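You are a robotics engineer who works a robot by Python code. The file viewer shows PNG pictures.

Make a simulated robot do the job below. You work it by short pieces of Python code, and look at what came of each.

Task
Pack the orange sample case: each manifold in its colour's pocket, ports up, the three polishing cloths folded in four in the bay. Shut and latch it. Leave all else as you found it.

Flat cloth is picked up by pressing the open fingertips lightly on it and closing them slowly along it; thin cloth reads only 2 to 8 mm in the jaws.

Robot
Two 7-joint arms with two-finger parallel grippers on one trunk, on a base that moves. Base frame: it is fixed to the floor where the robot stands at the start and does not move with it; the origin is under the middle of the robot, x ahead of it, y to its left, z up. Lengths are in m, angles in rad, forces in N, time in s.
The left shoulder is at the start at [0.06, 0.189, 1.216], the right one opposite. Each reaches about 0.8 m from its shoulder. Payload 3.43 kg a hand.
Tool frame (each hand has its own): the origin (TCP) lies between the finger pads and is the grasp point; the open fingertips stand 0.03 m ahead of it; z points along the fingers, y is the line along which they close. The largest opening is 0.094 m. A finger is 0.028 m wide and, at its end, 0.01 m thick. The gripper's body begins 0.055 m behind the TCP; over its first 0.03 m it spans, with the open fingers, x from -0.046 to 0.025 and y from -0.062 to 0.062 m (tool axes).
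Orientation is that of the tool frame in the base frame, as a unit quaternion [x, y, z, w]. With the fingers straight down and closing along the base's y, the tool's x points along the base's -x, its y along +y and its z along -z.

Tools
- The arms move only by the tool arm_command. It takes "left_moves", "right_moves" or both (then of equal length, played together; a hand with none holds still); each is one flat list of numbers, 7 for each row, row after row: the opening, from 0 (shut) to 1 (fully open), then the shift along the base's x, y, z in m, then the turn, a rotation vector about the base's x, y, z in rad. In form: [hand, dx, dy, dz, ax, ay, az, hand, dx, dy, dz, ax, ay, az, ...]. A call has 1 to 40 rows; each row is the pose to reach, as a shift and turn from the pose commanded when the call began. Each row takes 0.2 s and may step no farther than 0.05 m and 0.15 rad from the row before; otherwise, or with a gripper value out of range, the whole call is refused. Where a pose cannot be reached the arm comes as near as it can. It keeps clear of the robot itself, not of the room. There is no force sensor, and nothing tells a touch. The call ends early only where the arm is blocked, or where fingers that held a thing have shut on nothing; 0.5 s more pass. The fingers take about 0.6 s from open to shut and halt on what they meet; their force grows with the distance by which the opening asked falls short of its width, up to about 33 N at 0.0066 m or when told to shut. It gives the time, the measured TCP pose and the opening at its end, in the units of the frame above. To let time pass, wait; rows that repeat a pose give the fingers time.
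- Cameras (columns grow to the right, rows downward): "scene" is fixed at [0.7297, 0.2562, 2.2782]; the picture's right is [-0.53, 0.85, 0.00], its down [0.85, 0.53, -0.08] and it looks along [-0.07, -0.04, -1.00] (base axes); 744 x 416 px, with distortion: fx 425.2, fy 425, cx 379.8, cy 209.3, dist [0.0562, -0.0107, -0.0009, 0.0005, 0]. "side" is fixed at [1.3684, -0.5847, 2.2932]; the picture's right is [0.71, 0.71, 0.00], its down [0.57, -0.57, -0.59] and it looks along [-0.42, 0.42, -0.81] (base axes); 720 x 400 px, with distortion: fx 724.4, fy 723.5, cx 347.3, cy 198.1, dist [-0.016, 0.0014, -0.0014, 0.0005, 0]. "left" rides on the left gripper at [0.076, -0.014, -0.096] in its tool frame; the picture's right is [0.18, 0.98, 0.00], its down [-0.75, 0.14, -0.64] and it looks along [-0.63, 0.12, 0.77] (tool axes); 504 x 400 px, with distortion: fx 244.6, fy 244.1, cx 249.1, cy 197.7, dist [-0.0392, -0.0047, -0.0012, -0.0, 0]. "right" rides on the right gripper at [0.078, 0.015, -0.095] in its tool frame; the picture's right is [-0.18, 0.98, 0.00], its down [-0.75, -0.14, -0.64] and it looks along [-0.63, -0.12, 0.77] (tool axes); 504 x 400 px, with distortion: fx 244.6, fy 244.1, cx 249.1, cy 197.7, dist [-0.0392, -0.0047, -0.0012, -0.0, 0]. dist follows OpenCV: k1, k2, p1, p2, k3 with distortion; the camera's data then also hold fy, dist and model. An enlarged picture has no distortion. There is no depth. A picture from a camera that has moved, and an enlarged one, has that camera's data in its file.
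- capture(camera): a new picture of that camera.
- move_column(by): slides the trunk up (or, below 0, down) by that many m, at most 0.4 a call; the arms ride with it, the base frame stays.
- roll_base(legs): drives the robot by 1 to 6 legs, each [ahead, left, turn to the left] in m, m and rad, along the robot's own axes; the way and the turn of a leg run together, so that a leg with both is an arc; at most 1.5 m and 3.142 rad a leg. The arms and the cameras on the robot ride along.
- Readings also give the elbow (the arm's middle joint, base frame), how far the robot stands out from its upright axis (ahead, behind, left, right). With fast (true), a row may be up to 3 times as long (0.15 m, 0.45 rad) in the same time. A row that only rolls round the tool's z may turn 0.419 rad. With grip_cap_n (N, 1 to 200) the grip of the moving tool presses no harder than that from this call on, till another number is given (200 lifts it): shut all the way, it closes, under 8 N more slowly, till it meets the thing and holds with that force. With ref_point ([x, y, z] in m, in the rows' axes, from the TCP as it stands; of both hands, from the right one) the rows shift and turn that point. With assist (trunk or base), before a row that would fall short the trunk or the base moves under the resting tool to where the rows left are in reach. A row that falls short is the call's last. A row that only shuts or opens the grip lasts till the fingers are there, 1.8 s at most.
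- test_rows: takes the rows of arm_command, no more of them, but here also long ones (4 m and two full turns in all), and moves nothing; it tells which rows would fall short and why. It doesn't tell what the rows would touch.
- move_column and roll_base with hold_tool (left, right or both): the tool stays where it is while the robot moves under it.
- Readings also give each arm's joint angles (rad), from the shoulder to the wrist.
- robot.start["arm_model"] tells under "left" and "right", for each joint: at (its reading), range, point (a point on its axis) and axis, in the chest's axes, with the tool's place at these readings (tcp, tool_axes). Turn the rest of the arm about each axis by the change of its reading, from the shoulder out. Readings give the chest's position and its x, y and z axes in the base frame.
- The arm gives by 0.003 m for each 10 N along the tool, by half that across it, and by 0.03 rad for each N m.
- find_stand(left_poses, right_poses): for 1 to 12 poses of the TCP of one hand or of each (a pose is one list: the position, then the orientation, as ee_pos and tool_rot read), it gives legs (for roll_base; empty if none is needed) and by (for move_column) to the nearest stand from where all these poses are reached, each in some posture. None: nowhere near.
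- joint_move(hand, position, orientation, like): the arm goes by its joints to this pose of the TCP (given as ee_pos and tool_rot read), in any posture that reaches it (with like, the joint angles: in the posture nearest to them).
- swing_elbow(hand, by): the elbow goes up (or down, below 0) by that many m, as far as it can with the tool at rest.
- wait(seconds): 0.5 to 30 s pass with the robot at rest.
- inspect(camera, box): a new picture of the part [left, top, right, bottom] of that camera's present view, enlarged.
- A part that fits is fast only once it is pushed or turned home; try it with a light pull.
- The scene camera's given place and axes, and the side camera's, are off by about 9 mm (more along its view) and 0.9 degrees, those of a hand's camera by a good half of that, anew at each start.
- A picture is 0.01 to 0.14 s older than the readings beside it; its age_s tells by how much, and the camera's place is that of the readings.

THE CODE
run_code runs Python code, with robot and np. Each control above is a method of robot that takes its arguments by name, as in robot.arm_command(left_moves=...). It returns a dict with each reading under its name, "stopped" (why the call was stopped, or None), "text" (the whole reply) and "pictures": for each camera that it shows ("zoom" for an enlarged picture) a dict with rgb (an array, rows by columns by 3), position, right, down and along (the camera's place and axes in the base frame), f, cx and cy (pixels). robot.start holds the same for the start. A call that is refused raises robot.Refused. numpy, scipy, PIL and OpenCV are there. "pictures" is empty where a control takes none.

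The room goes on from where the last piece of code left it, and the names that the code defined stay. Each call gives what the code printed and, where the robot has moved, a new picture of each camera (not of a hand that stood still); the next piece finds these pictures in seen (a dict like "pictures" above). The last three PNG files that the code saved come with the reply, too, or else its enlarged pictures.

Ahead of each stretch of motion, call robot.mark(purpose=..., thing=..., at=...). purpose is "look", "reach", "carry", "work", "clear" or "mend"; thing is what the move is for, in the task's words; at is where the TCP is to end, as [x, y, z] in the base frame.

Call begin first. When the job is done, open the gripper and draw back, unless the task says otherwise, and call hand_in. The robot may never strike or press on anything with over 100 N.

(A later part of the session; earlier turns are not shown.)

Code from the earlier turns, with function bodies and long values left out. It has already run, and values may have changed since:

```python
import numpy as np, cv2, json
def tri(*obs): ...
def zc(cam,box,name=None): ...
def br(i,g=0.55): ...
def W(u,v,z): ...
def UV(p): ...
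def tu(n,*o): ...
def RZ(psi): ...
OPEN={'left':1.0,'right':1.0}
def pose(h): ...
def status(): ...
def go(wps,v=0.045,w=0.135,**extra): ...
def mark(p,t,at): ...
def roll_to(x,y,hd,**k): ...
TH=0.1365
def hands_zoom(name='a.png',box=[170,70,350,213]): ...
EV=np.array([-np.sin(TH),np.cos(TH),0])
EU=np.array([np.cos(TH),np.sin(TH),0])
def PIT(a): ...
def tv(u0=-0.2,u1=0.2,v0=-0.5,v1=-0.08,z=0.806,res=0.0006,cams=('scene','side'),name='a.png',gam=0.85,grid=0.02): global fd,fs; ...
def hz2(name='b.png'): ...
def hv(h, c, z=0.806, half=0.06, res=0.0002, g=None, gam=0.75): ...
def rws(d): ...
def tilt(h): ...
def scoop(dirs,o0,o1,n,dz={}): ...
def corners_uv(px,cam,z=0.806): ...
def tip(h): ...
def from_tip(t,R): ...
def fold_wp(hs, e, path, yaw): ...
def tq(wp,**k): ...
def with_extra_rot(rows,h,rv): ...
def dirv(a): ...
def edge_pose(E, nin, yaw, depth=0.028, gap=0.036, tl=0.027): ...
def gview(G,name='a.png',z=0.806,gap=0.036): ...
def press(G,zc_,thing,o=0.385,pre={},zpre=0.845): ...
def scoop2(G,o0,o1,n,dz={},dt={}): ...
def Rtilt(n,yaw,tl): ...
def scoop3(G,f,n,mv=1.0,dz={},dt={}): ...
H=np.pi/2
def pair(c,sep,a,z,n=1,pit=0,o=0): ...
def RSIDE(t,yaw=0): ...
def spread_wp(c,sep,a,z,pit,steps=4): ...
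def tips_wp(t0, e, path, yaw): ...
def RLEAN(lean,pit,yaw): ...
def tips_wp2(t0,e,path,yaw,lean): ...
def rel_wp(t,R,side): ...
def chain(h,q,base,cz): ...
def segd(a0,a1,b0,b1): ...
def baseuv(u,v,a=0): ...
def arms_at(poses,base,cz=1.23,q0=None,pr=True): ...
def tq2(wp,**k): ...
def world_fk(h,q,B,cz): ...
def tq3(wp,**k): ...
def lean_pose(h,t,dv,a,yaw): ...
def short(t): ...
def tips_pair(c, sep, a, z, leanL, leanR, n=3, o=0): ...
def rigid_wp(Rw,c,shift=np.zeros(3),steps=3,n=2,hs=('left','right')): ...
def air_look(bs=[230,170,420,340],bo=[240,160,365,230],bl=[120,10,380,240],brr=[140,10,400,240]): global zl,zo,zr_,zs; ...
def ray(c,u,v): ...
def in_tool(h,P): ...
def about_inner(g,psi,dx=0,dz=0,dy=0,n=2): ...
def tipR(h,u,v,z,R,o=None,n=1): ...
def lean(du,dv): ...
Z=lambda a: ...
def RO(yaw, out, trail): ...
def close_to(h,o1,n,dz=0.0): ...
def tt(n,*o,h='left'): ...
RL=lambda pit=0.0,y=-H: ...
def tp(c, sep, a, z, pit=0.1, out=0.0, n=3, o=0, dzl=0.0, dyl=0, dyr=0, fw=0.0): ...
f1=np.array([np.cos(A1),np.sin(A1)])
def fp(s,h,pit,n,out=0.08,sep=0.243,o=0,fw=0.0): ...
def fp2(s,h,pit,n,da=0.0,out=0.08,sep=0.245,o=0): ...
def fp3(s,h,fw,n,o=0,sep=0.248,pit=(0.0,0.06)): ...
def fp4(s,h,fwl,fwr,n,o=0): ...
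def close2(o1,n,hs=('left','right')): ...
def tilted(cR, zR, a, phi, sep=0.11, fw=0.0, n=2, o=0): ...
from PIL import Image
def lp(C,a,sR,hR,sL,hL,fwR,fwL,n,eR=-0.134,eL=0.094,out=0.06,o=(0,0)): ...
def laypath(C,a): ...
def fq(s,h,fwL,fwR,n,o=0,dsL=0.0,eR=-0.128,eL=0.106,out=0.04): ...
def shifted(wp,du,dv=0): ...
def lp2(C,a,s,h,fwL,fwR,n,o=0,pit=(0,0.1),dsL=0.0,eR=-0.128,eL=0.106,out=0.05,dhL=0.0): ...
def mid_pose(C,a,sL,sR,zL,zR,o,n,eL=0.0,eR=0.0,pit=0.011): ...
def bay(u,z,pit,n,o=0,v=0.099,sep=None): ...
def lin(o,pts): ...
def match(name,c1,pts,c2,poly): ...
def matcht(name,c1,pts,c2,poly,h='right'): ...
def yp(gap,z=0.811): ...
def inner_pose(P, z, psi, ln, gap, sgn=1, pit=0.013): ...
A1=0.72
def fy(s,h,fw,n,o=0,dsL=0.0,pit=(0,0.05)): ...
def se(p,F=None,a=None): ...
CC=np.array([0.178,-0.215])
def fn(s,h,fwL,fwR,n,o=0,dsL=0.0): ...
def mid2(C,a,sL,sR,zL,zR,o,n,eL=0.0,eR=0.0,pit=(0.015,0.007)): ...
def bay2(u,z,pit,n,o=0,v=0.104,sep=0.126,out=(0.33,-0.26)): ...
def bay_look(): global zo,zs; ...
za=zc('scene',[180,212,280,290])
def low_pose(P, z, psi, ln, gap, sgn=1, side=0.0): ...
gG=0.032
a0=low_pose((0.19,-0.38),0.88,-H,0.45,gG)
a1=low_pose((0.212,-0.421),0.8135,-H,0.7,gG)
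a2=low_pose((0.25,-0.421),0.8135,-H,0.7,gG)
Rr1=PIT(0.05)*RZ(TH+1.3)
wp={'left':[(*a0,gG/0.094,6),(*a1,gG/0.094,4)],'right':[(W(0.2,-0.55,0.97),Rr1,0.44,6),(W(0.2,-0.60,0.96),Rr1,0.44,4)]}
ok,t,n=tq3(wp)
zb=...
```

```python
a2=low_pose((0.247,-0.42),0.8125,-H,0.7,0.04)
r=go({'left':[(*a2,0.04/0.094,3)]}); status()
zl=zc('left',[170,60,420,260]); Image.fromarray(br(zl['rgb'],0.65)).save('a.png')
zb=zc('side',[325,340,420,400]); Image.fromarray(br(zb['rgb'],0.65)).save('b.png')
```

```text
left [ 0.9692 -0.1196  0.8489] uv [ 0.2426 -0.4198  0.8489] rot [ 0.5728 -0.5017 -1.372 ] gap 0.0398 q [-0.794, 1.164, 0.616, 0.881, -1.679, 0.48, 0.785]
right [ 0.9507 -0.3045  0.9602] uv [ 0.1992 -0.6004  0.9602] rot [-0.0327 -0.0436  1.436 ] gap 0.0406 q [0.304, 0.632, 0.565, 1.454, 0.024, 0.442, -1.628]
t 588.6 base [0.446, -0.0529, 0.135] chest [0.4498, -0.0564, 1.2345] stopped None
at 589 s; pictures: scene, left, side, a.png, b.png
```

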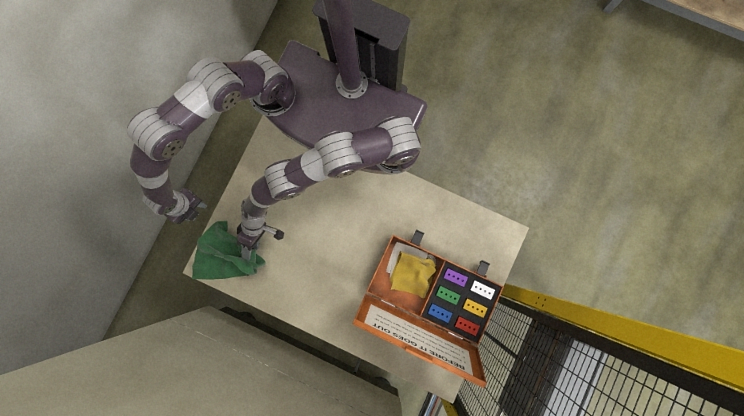

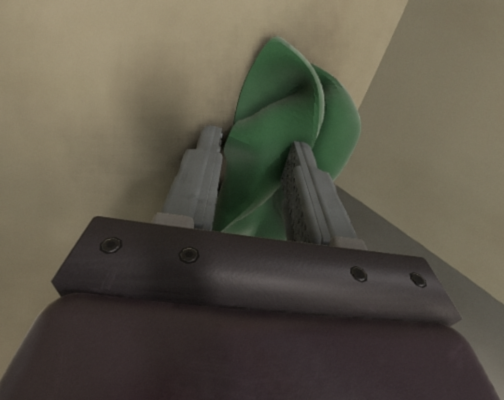

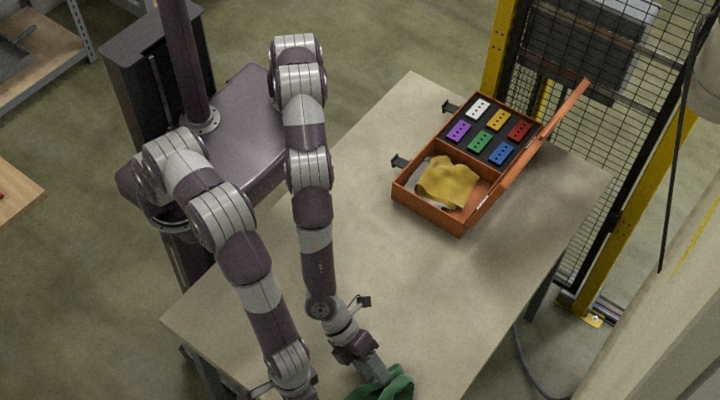

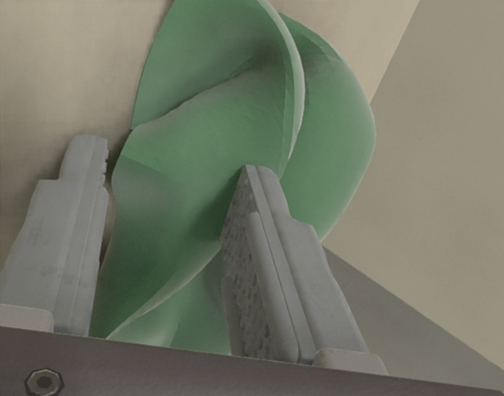

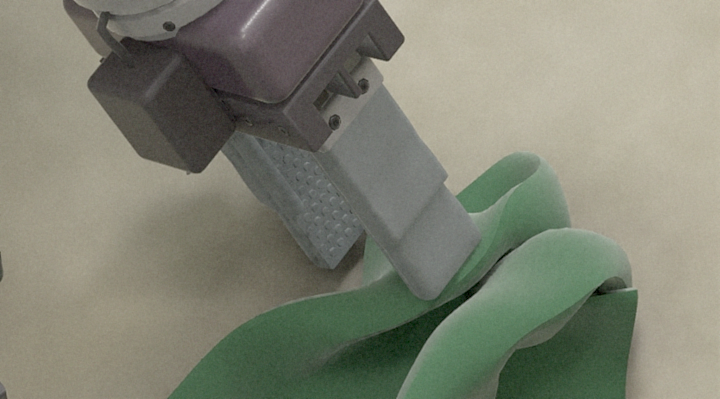

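```python
matcht('edge',zl,[(132,128),(120,155),(112,180),(110,220),(106,260)],zb,[(385,215),(366,238),(363,272),(345,290),(300,302),(255,318)],h='left')
za=zc('scene',[215,225,280,280]); Image.fromarray(br(za['rgb'],0.65)).save('a.png')
zr2=zc('right',[220,120,310,235]); Image.fromarray(br(zr2['rgb'],0.65)).save('b.png')
```

```text
edge [ 0.2503 -0.4033  0.8128] tool [ 0.0165 -0.0174  0.0325] [0.0029, 0.0029]
edge [ 0.2486 -0.4089  0.8138] tool [ 0.0109 -0.0181  0.0307] [0.0, 0.0]
edge [ 0.2514 -0.421   0.8086] tool [-0.0011 -0.0193  0.0365] [0.0, 0.0]
edge [ 0.2513 -0.4354  0.8107] tool [-0.0156 -0.018   0.0348] [0.0001, 0.0001]
edge [ 0.2463 -0.4463  0.8176] tool [-0.0265 -0.0173  0.0264] [0.0001, 0.0001]
at 589 s; pictures: a.png, b.png
```

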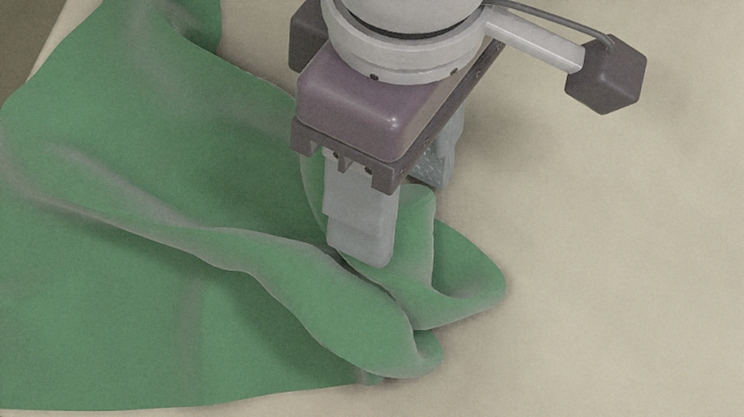

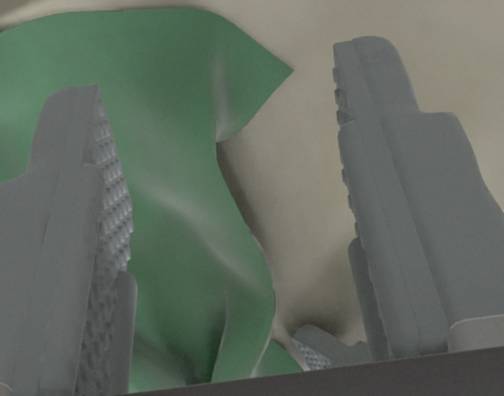

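```python
a2=low_pose((0.228,-0.42),0.8105,-H,0.7,0.062)
mark('mend','green polishing cloth',a2[0])
r=go({'left':[(*a2,0.062/0.094,3)]}); status()
zl=zc('left',[150,40,420,256]); Image.fromarray(br(zl['rgb'],0.65)).save('a.png')
zb=zc('side',[325,340,420,400]); Image.fromarray(br(zb['rgb'],0.65)).save('b.png')
za=zc('scene',[215,225,280,280]); Image.fromarray(br(za['rgb'],0.65)).save('c.png')
```

```text
left [ 0.9606 -0.1213  0.8545] uv [ 0.2339 -0.4203  0.8545] rot [ 0.5776 -0.5065 -1.3706] gap 0.0616 q [-0.813, 1.117, 0.661, 0.902, -1.702, 0.496, 0.827]
right [ 0.9509 -0.3045  0.96  ] uv [ 0.1994 -0.6004  0.96  ] rot [-0.0306 -0.0436  1.436 ] gap 0.0406 q [0.304, 0.632, 0.565, 1.454, 0.024, 0.442, -1.628]
t 589.6 base [0.446, -0.0529, 0.135] chest [0.4501, -0.0564, 1.2345] stopped None
at 590 s; pictures: scene, left, side, a.png, b.png, c.png
```

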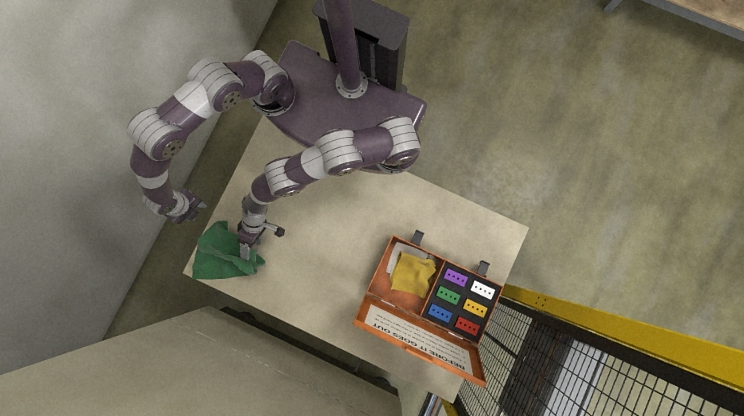

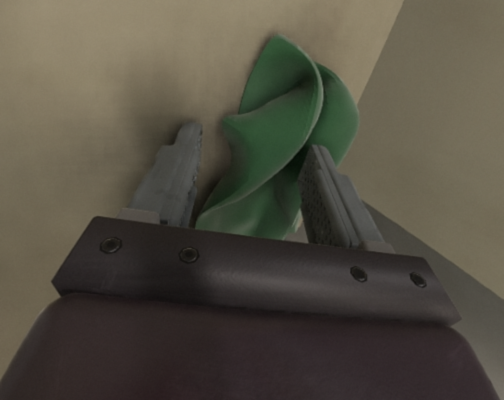

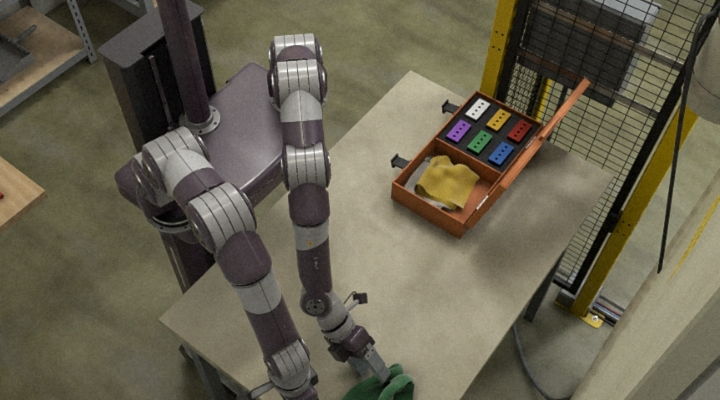

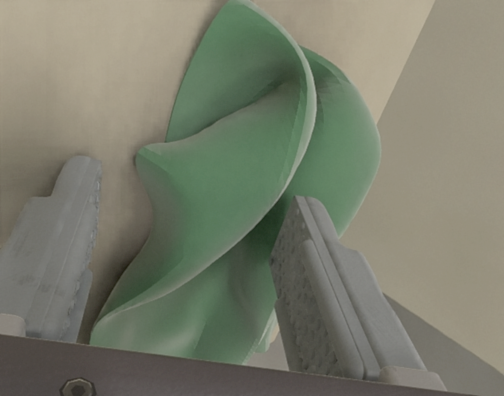

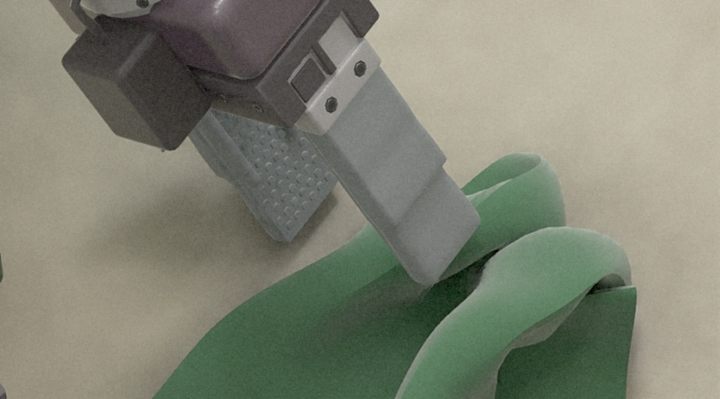

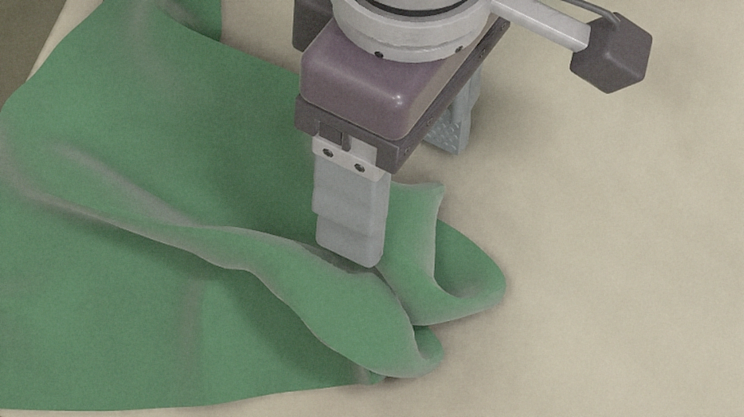

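```python
tt('corner',(zl,137,154),(za,444,184),h='left'); print(UV(tri((zl,137,154),(za,444,184))[0]))
matcht('edge',zl,[(141,178),(153,205),(150,240),(135,262)],zb,[(372,225),(340,246),(300,270),(255,297),(210,330)],h='left')
matcht('side edge',zl,[(165,143),(200,130),(250,106),(290,82)],za,[(444,184),(437,215),(434,250),(436,280),(450,296)],h='left')
matcht('under',zl,[(168,135),(185,80),(210,30)],za,[(440,220),(470,238),(495,262),(506,285)],h='left')
```

```text
corner [ 0.242 -0.404  0.809] tool [ 0.016 -0.023  0.04 ] [0.0009, 0.0009]
[ 0.2425 -0.4043  0.8092]
edge [ 0.2451 -0.414   0.8098] tool [ 0.0063 -0.0205  0.0413] [0.0001, 0.0001]
edge [ 0.2456 -0.4207  0.8176] tool [-0.0004 -0.0151  0.0357] [0.0, 0.0]
edge [ 0.243  -0.4322  0.8219] tool [-0.0119 -0.0142  0.0307] [0.0001, 0.0001]
edge [ 0.2388 -0.4416  0.8206] tool [-0.0213 -0.0182  0.0291] [0.0001, 0.0001]
side edge [ 0.2498 -0.4003  0.8136] tool [ 0.02   -0.0144  0.0414] [0.0001, 0.0001]
side edge [ 0.2619 -0.3957  0.8166] tool [ 0.0247 -0.0033  0.0469] [0.0, 0.0]
side edge [ 0.2768 -0.3863  0.8228] tool [0.0341 0.0121 0.0519] [0.0001, 0.0001]
side edge [ 0.2823 -0.3758  0.8315] tool [0.0446 0.0219 0.0488] [0.0, 0.0]
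under [ 0.2583 -0.4002  0.8054] tool [ 0.0202 -0.0133  0.0532] [0.0015, 0.0015]
under [ 0.2599 -0.3829  0.807 ] tool [ 0.0375 -0.011   0.053 ] [0.0001, 0.0001]
under [ 0.2641 -0.3676  0.8095] tool [ 0.0528 -0.0062  0.0537] [0.0001, 0.0001]
at 590 s; pictures: none, as the robot has not moved
```

```python
a1=low_pose((0.232,-0.429),0.8098,-H,0.85,0.056); a2=low_pose((0.257,-0.429),0.8098,-H,0.85,0.054)
wp={'left':[(*a1,0.056/0.094,2),(*a2,0.054/0.094,3)]}; ok,t,n=tq3(wp); print(ok,t)
if ok:
    mark('reach','green polishing cloth',a2[0]); r=go(wp); status(); print(a2[0])
    zl=zc('left',[150,40,420,256]); Image.fromarray(br(zl['rgb'],0.65)).save('a.png')
    zb=zc('side',[325,340,420,400]); Image.fromarray(br(zb['rgb'],0.65)).save('b.png')
```

```text
True every row is in reach
STOPPED stopped in row 5 (left hand): the arm was blocked; the commanded pose is now the measured one
time_s: 591.7
left_ee_pos: [0.9716, -0.1294, 0.8534]
left_tool_rot: [0.606, 0.688, 0.299, 0.264]
left_finger_gap: 0.0555
left_joint angles: [-0.836, 1.173, 0.689, 0.794, -1.789, 0.586, 0.902]
left_elbow: [0.7021, -0.046, 1.2171]
right_ee_pos: [0.9511, -0.3046, 0.9601]
right_tool_rot: [-0.658, 0.753, -0.014, 0.02]
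right_finger_gap: 0.0406
right_joint angles: [0.304, 0.637, 0.564, 1.449, 0.024, 0.445, -1.627]
right_elbow: [0.7828, -0.2771, 1.3881]
left joints allow a turn about the tool's z of: [4.014, -2.618]
trunk travel left (down, up): [-0.807, 0.183]
robot x, y, heading: [0.4461, -0.053, 0.
left [ 0.9716 -0.1294  0.8534] uv [ 0.2437 -0.4298  0.8534] rot [ 0.6692 -0.5909 -1.3564] gap 0.0555 q [-0.836, 1.173, 0.689, 0.794, -1.789, 0.586, 0.902]
right [ 0.9511 -0.3046  0.9601] uv [ 0.1995 -0.6006  0.9601] rot [-0.0306 -0.0436  1.436 ] gap 0.0406 q [0.304, 0.637, 0.564, 1.449, 0.024, 0.445, -1.627]
t 591.7 base [0.4461, -0.053, 0.135] chest [0.449, -0.0563, 1.2344] stopped stopped in row 5 (left hand): the arm was blocked; the commanded pose is now the measured one
[ 0.98   -0.1274  0.8499]
at 592 s; pictures: scene, left, side, a.png, b.png
```

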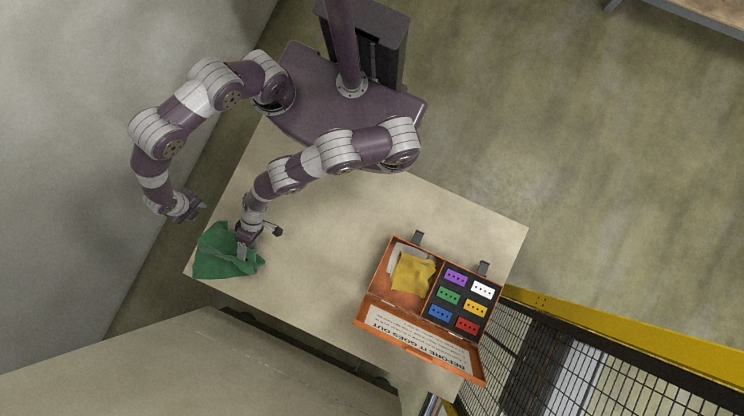

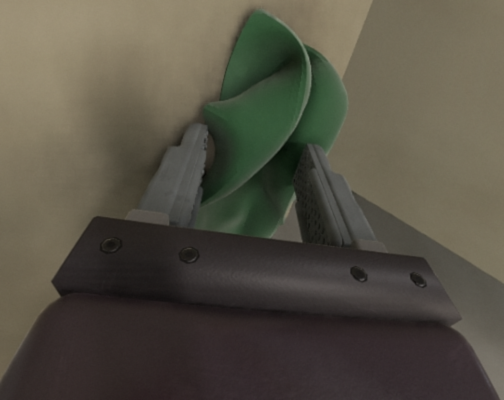

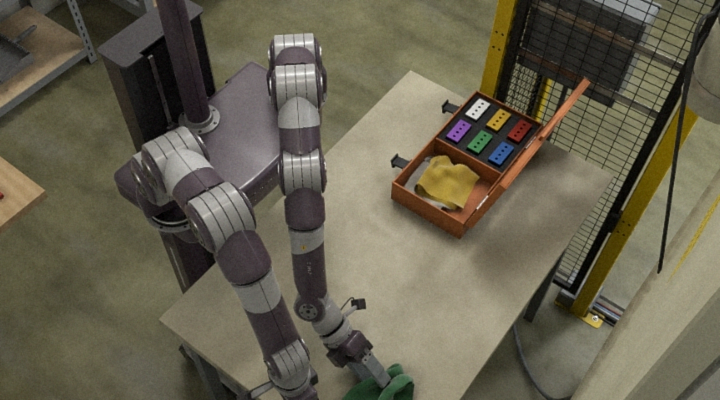

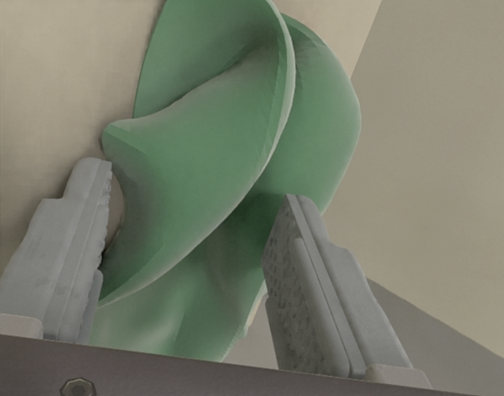

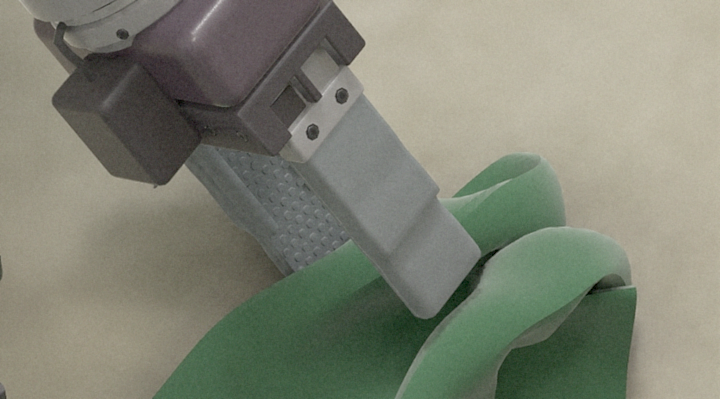

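```python
OPEN['left']=0.0555/0.094
a2=low_pose((0.259,-0.429),0.8135,-H,0.85,0.05); a3=low_pose((0.26,-0.429),0.814,-H,0.85,0.018)
wp={'left':[(*a2,0.05/0.094,2),(*a3,0.018/0.094,4)]}; ok,t,n=tq3(wp); print(ok,t)
if ok:
    mark('work','green polishing cloth',a3[0]); r=go(wp); status(); print(a3[0])
    zl=zc('left',[170,60,390,235]); Image.fromarray(br(zl['rgb'],0.65)).save('a.png')
    zb=zc('side',[325,340,420,400]); Image.fromarray(br(zb['rgb'],0.65)).save('b.png')
```

```text
True every row is in reach
left [ 0.9708 -0.128   0.8407] uv [ 0.2431 -0.4283  0.8407] rot [ 0.7052 -0.6134 -1.332 ] gap 0.0156 q [-0.848, 1.227, 0.702, 0.737, -1.82, 0.632, 0.951]
right [ 0.9511 -0.3045  0.9601] uv [ 0.1996 -0.6005  0.9601] rot [-0.0306 -0.0436  1.436 ] gap 0.0406 q [0.304, 0.634, 0.565, 1.452, 0.024, 0.442, -1.628]
t 593.5 base [0.446, -0.0529, 0.135] chest [0.4501, -0.0564, 1.2344] stopped None
[ 0.9712 -0.1287  0.8406]
at 594 s; pictures: scene, left, side, a.png, b.png
```

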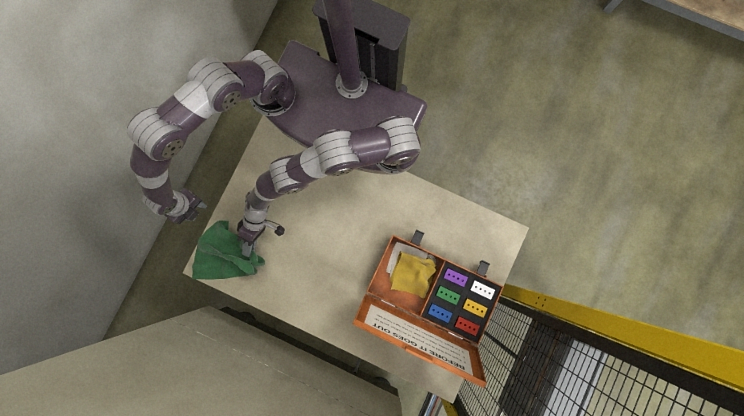

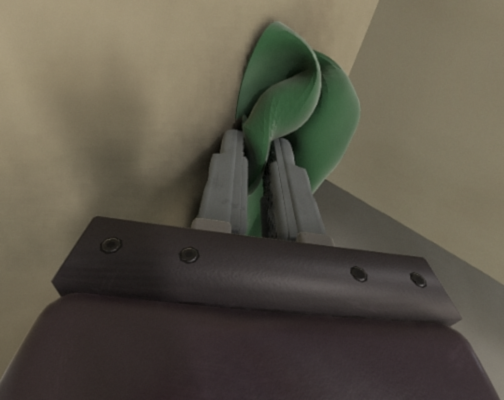

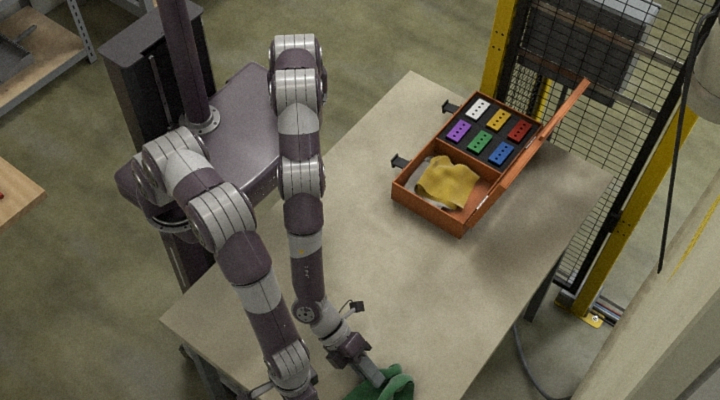

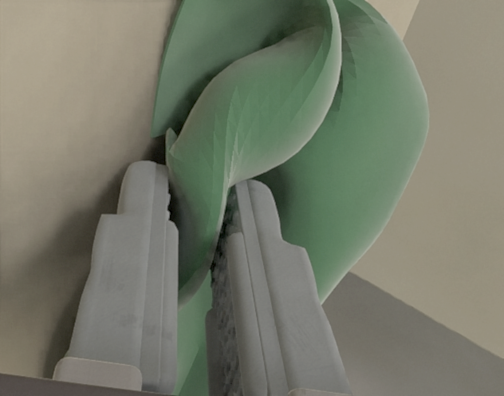

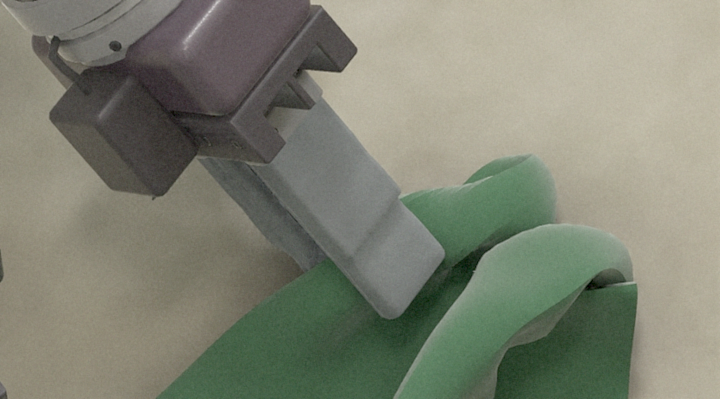

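```python
a4=low_pose((0.26,-0.429),0.8145,-H,0.85,0.002)
r=go({'left':[(*a4,0.0,3)]}); print(r['left_finger_gap'],r['stopped'])
zl=zc('left',[170,60,390,235]); Image.fromarray(br(zl['rgb'],0.65)).save('c.png')
if r['left_finger_gap']>0.0012:
    wp={'left':[tipR('left',0.245,-0.41,0.85,PIT(0.55)*RZ(TH-H),0,3),tipR('left',0.205,-0.33,0.845,PIT(0.15)*RZ(TH-H),0,4),tipR('left',0.195,-0.27,0.835,PIT(0.05)*RZ(TH-H),0,3)]}
    ok,t,n=tq3(wp); print(ok,t)
    if ok:
        mark('work','green polishing cloth',wp['left'][-1][0]); r=go(wp); status()
        tv(0.12,0.44,-0.62,-0.22,res=0.00055,cams=('scene','right'),gam=0.65)
        zl=zc('left',[170,60,390,235]); Image.fromarray(br(zl['rgb'],0.65)).save('b.png')
```

```text
0.0022 None
True every row is in reach
left [0.8996 0.0219 0.8653] uv [ 0.1929 -0.2701  0.8653] rot [ 0.0415 -0.0327 -1.4317] gap 0.0022 q [-0.421, 1.18, 0.031, 1.621, -0.091, 0.264, -1.056]
right [ 0.951  -0.3046  0.96  ] uv [ 0.1994 -0.6006  0.96  ] rot [-0.0306 -0.0436  1.436 ] gap 0.0406 q [0.305, 0.632, 0.565, 1.454, 0.026, 0.442, -1.63]
t 597.1 base [0.446, -0.0529, 0.135] chest [0.4503, -0.0558, 1.2346] stopped None
at 597 s; pictures: scene, left, side, c.png, a.png, b.png
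```

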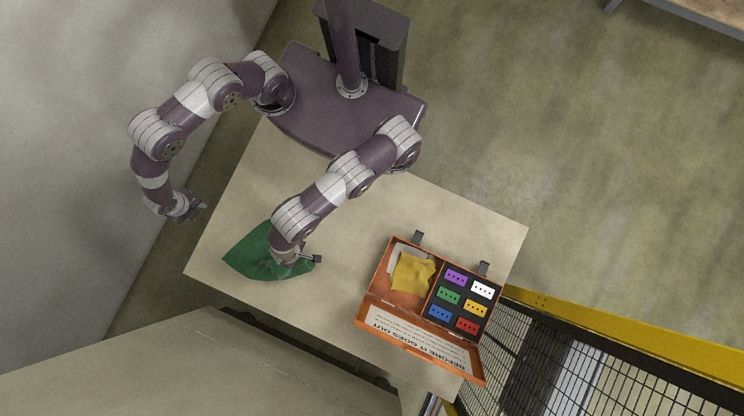

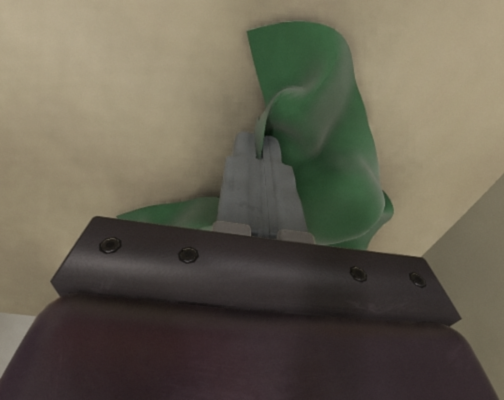

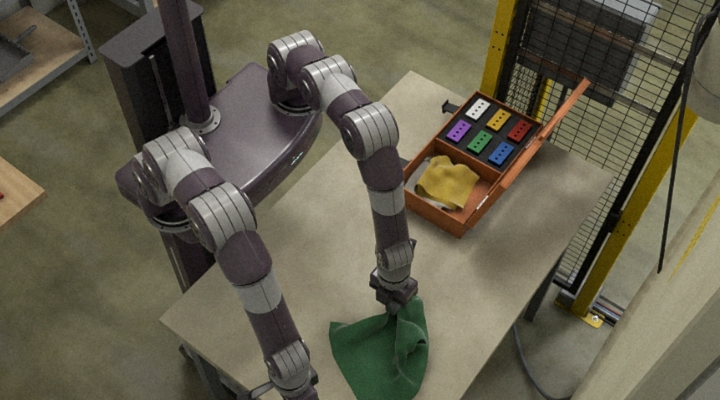

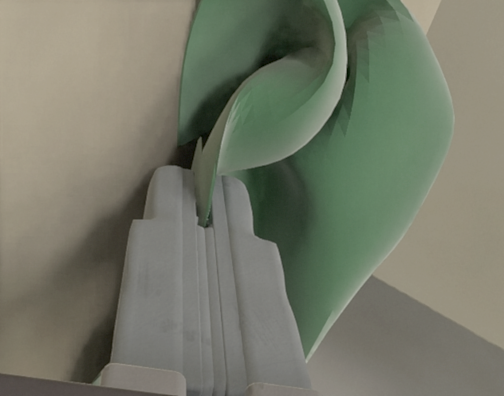

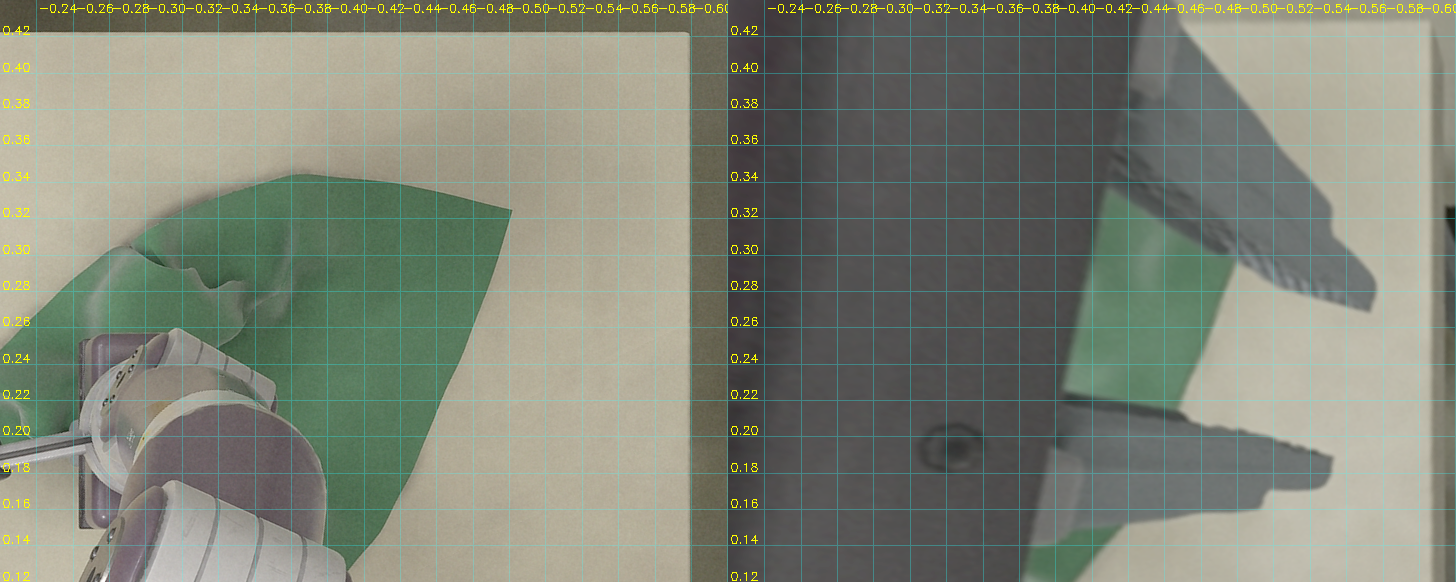

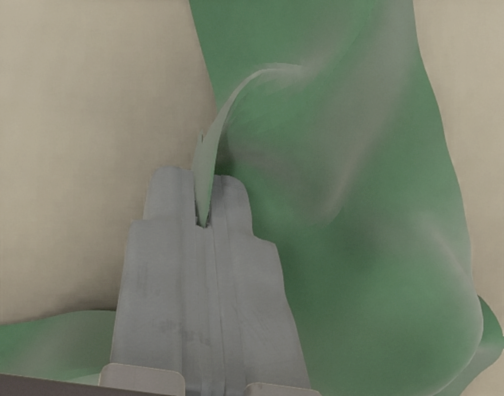

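```python
tv(0.02,0.38,-0.52,-0.14,res=0.0006,cams=('scene','side','left'),gam=0.6)
zb=zc('side',[315,280,445,400]); Image.fromarray(br(zb['rgb'],0.6)).save('b.png')
```

```text
at 597 s; pictures: a.png, b.png
```

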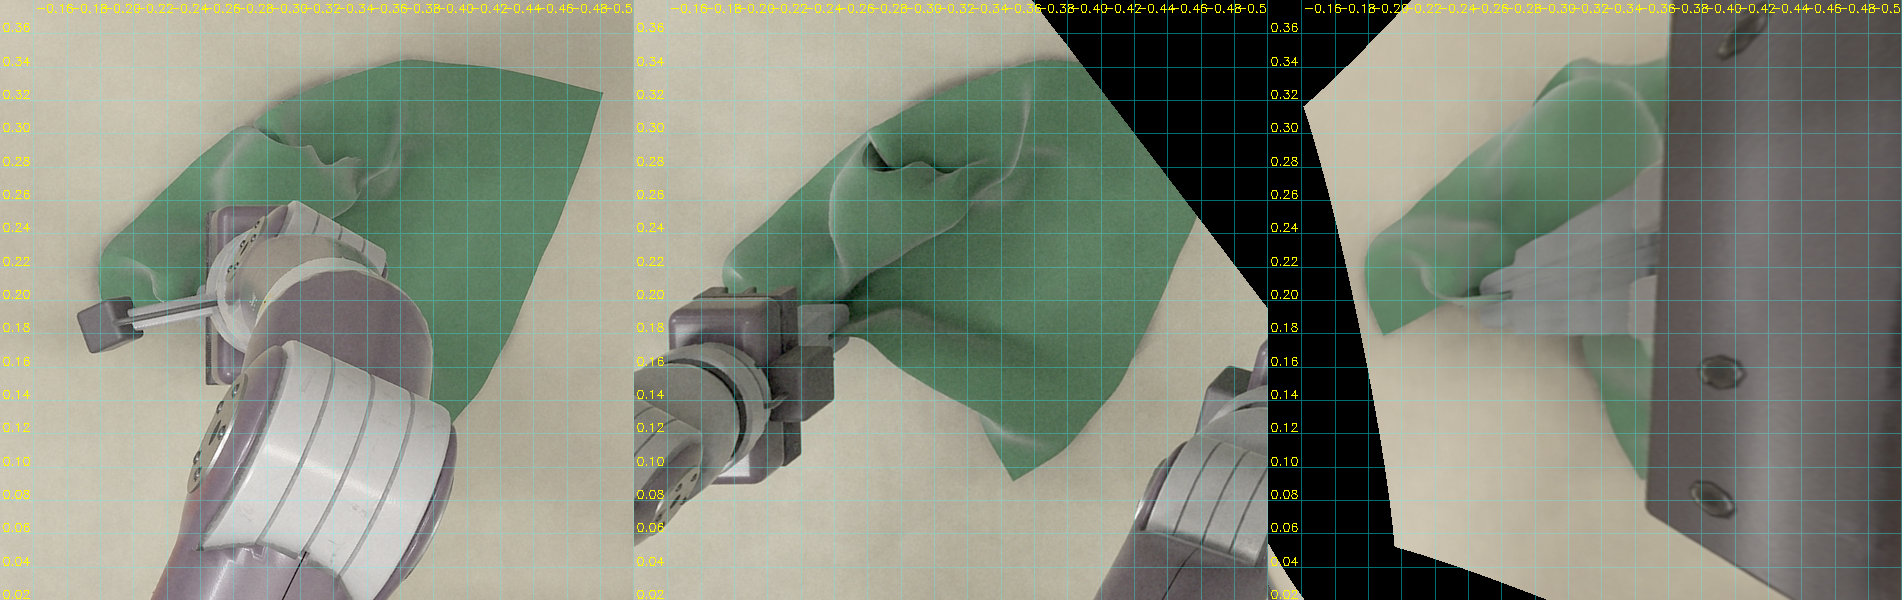

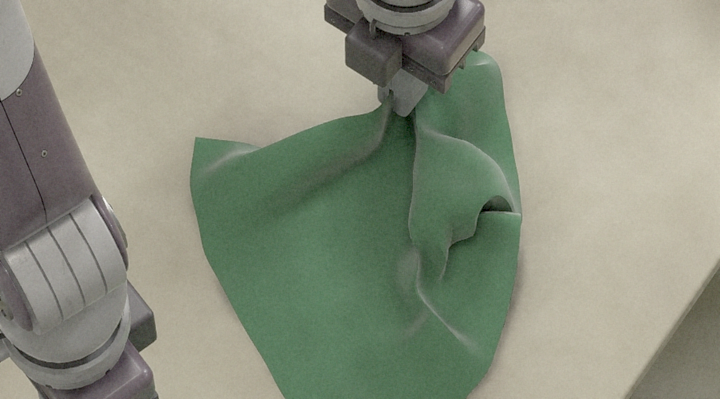

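```python
G={}
for h,Cn,psi_,nin,tl_,pt in (('left',(0.092,-0.368),-0.97,0.58,0.008,0.011),('right',(0.324,-0.502),2.83,1.27,0.02,0.011)):
    E=np.array(Cn)+0.017*np.array([np.cos(psi_),np.sin(psi_)])
    p,R,n_=edge_pose(E,nin,psi_,depth=0.033,gap=0.041,tl=tl_); G[h]=(p,PIT(pt)*R,n_)
pl0,Rl0=pose('left'); pr0,Rr0=pose('right')
wp={'left':[(pl0+[0,0,0.002],None,0.3,2),(W(0.18,-0.28,0.92),PIT(0.03)*RZ(TH-1.45),0.44,2),([*G['left'][0][:2],0.90],G['left'][1],0.44,3),([*G['left'][0][:2],0.858],G['left'][1],0.44,2)],
    'right':[(W(0.22,-0.585,0.955),PIT(0.05)*RZ(TH+1.55),0.44,2),(W(0.255,-0.555,0.94),PIT(0.05)*RZ(TH+1.95),0.44,3),([*G['right'][0][:2],0.895],PIT(0.03)*RZ(TH+2.6),0.44,4),([*G['right'][0][:2],0.858],G['right'][1],0.44,2)]}
ok,t,n=tq3(wp); print(ok,t,n)
if ok:
    mark('reach','green polishing cloth',wp['left'][-1][0]); r=go(wp); status()
    Image.fromarray(np.hstack([hv('left',(0.115,-0.375),half=0.06,res=0.0002,gam=0.6),hv('right',(0.315,-0.485),half=0.06,res=0.0002,gam=0.6)])).save('a.png'); hands_zoom('b.png')
```

```text
True every row is in reach 12
left [ 0.8335 -0.0924  0.8582] uv [ 0.1119 -0.3743  0.8582] rot [ 0.0165 -0.0165 -0.8342] gap 0.0421 q [-0.728, 1.169, 0.079, 1.609, -0.072, 0.269, -0.171]
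right [ 1.0456 -0.1745  0.8576] uv [ 0.3109 -0.4845  0.8576] rot [-0.0238 -0.0417  2.969 ] gap 0.0406 q [0.024, 1.253, 0.325, 0.862, 0.037, 0.677, -2.889]
t 600.0 base [0.446, -0.0529, 0.135] chest [0.4501, -0.0557, 1.2346] stopped None
at 600 s; pictures: scene, right, left, side, a.png, b.png
```

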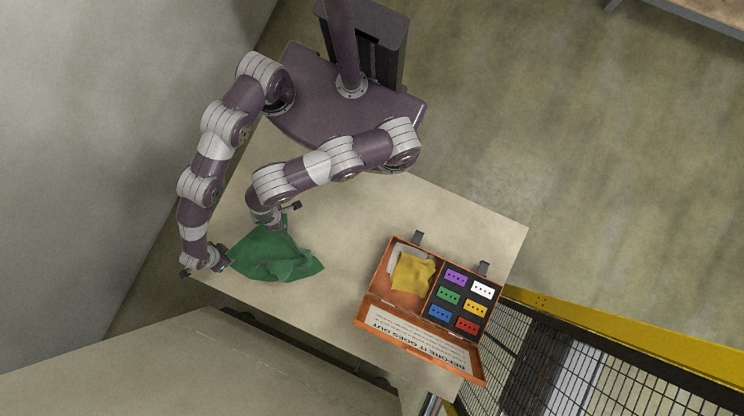

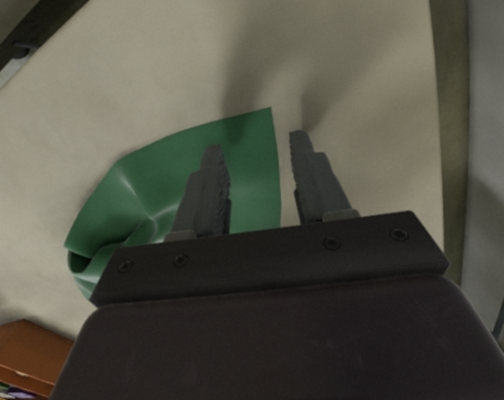

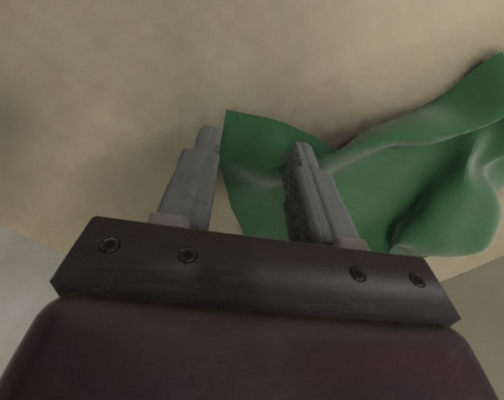

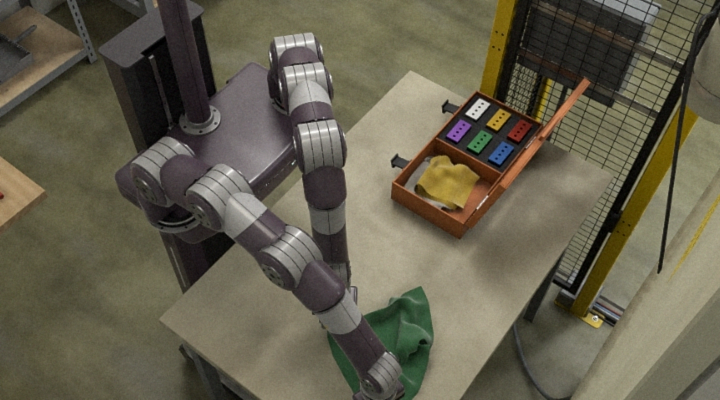

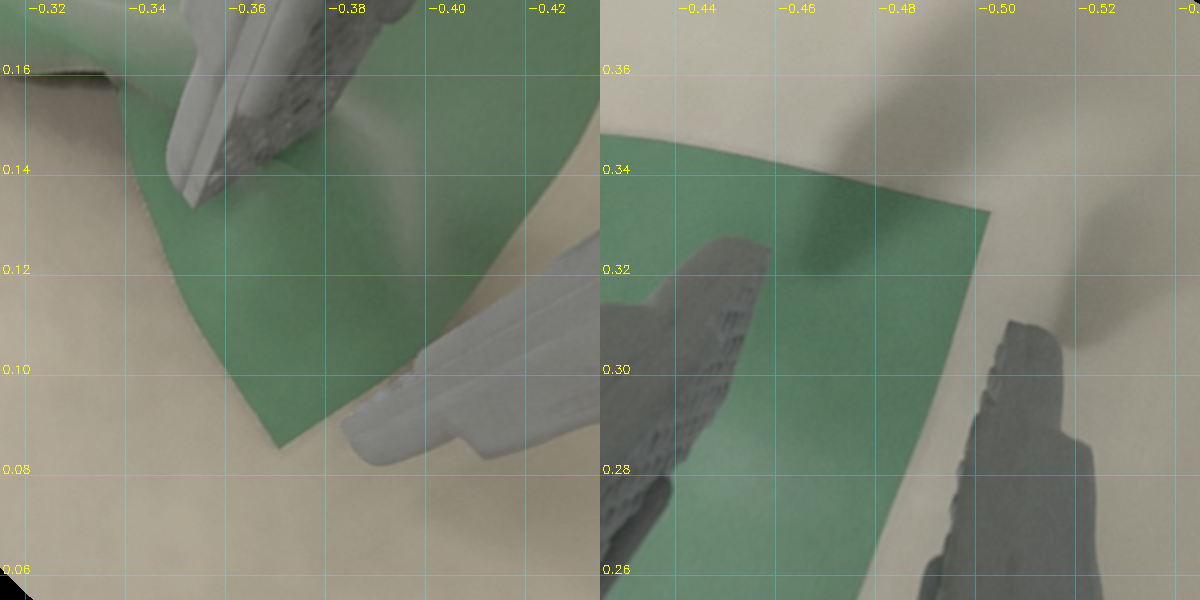

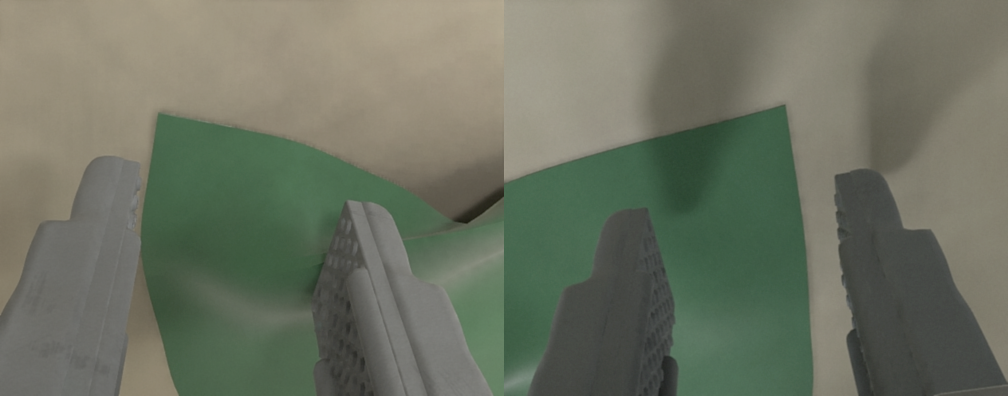

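```python
status()
print(G)
print(CC,A1,f1)
```

```text
left [ 0.8335 -0.0924  0.8582] uv [ 0.1119 -0.3743  0.8582] rot [ 0.0165 -0.0165 -0.8342] gap 0.0421 q [-0.728, 1.169, 0.079, 1.609, -0.072, 0.269, -0.171]
right [ 1.0456 -0.1745  0.8576] uv [ 0.3109 -0.4845  0.8576] rot [-0.0238 -0.0417  2.969 ] gap 0.0406 q [0.024, 1.253, 0.325, 0.862, 0.037, 0.677, -2.889]
t 600.0 base [0.446, -0.0529, 0.135] chest [0.4501, -0.0557, 1.2346] stopped None
{'left': (array([ 0.8338, -0.0932,  0.    ]), Rotation.from_matrix(array([[-0.6723,  0.7401,  0.0169],
                            [ 0.7403,  0.6722,  0.0068],
                            [-0.0064,  0.0171, -0.9998]])), array([0.7541, 0.6567, 0.    ])), 'right': (array([ 1.0463, -0.1747,  0.    ]), Rotation.from_matrix(array([[ 0.9847, -0.1739,  0.0142],
                            [-0.1742, -0.9845,  0.0212],
                            [ 0.0103, -0.0234, -0.9997]])), array([0.1636, 0.9865, 0.    ]))}
[ 0.178 -0.215] 0.72 [0.7518 0.6594]
at 600 s; pictures: none, as the robot has not moved
```

```python
tv(-0.05,0.42,-0.6,-0.05,res=0.0008,name='a.png')
a=hv('left',(0.10,-0.37)); b=hv('right',(0.32,-0.49)); Image.fromarray(np.hstack([a,b])).save('b.png')
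print(UV(G['left'][0]),UV(G['right'][0]),OPEN)
```

```text
[ 0.1121 -0.3752  0.    ] [ 0.3115 -0.4848  0.    ] {'left': 0.44, 'right': 0.44}
at 600 s; pictures: a.png, b.png
```

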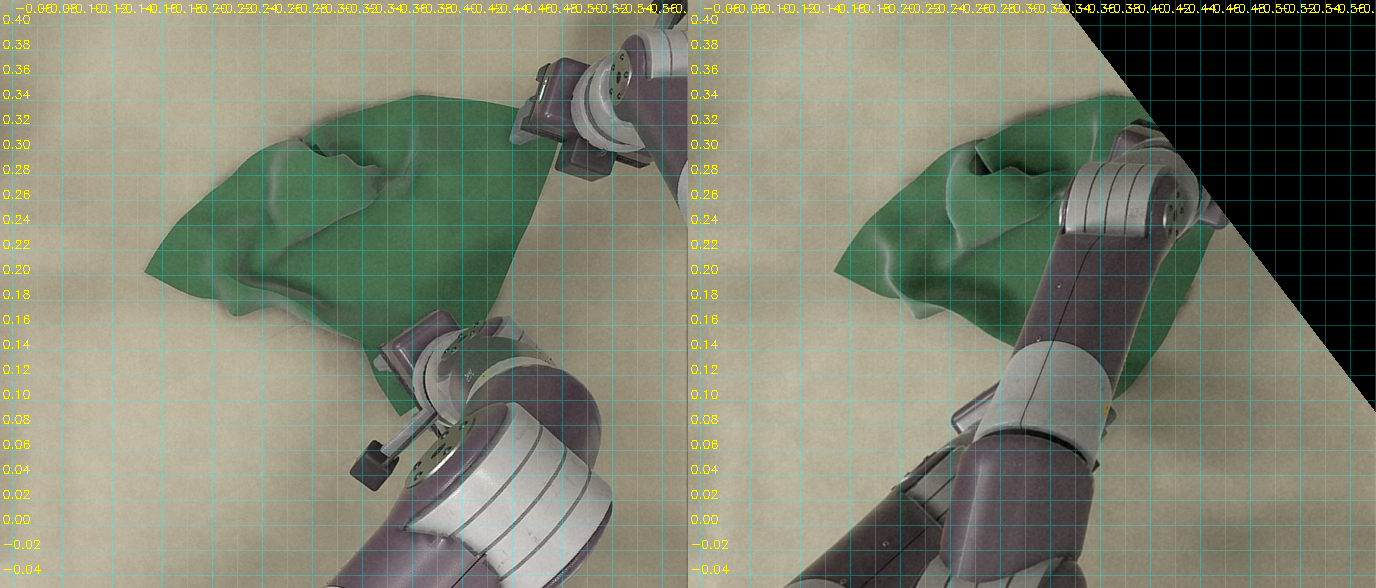

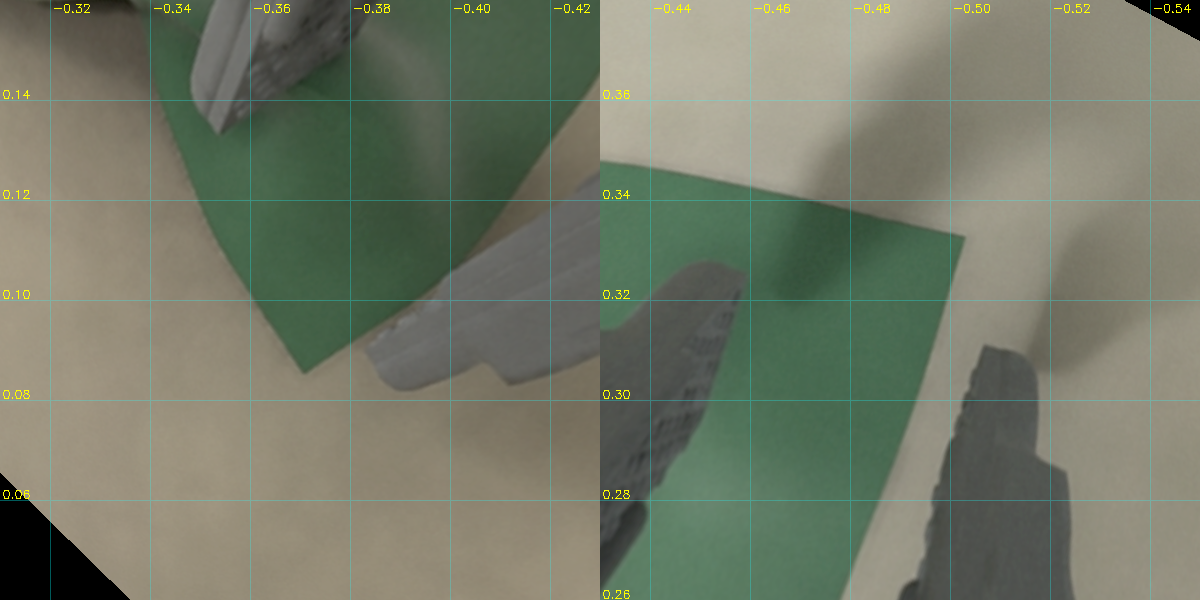

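```python
G={'left':(G['left'][0]-0.005*EU-0.002*EV,G['left'][1],G['left'][2]),'right':(G['right'][0]+0.006*EU+0.0*EV,G['right'][1],G['right'][2])}
lag=press(G,{'left':0.8325,'right':0.8315},'green polishing cloth',o=0.44)
a=hv('left',(0.10,-0.38)); b=hv('right',(0.32,-0.49)); Image.fromarray(np.hstack([a,b])).save('b.png')
```

```text
3 every row is in reach
lag {'left': 0.0027, 'right': 0.0035} {'left': array([0.0182, 0.0028]), 'right': array([0.0175, 0.0227])}
at 601 s; pictures: scene, right, left, side, b.png
```

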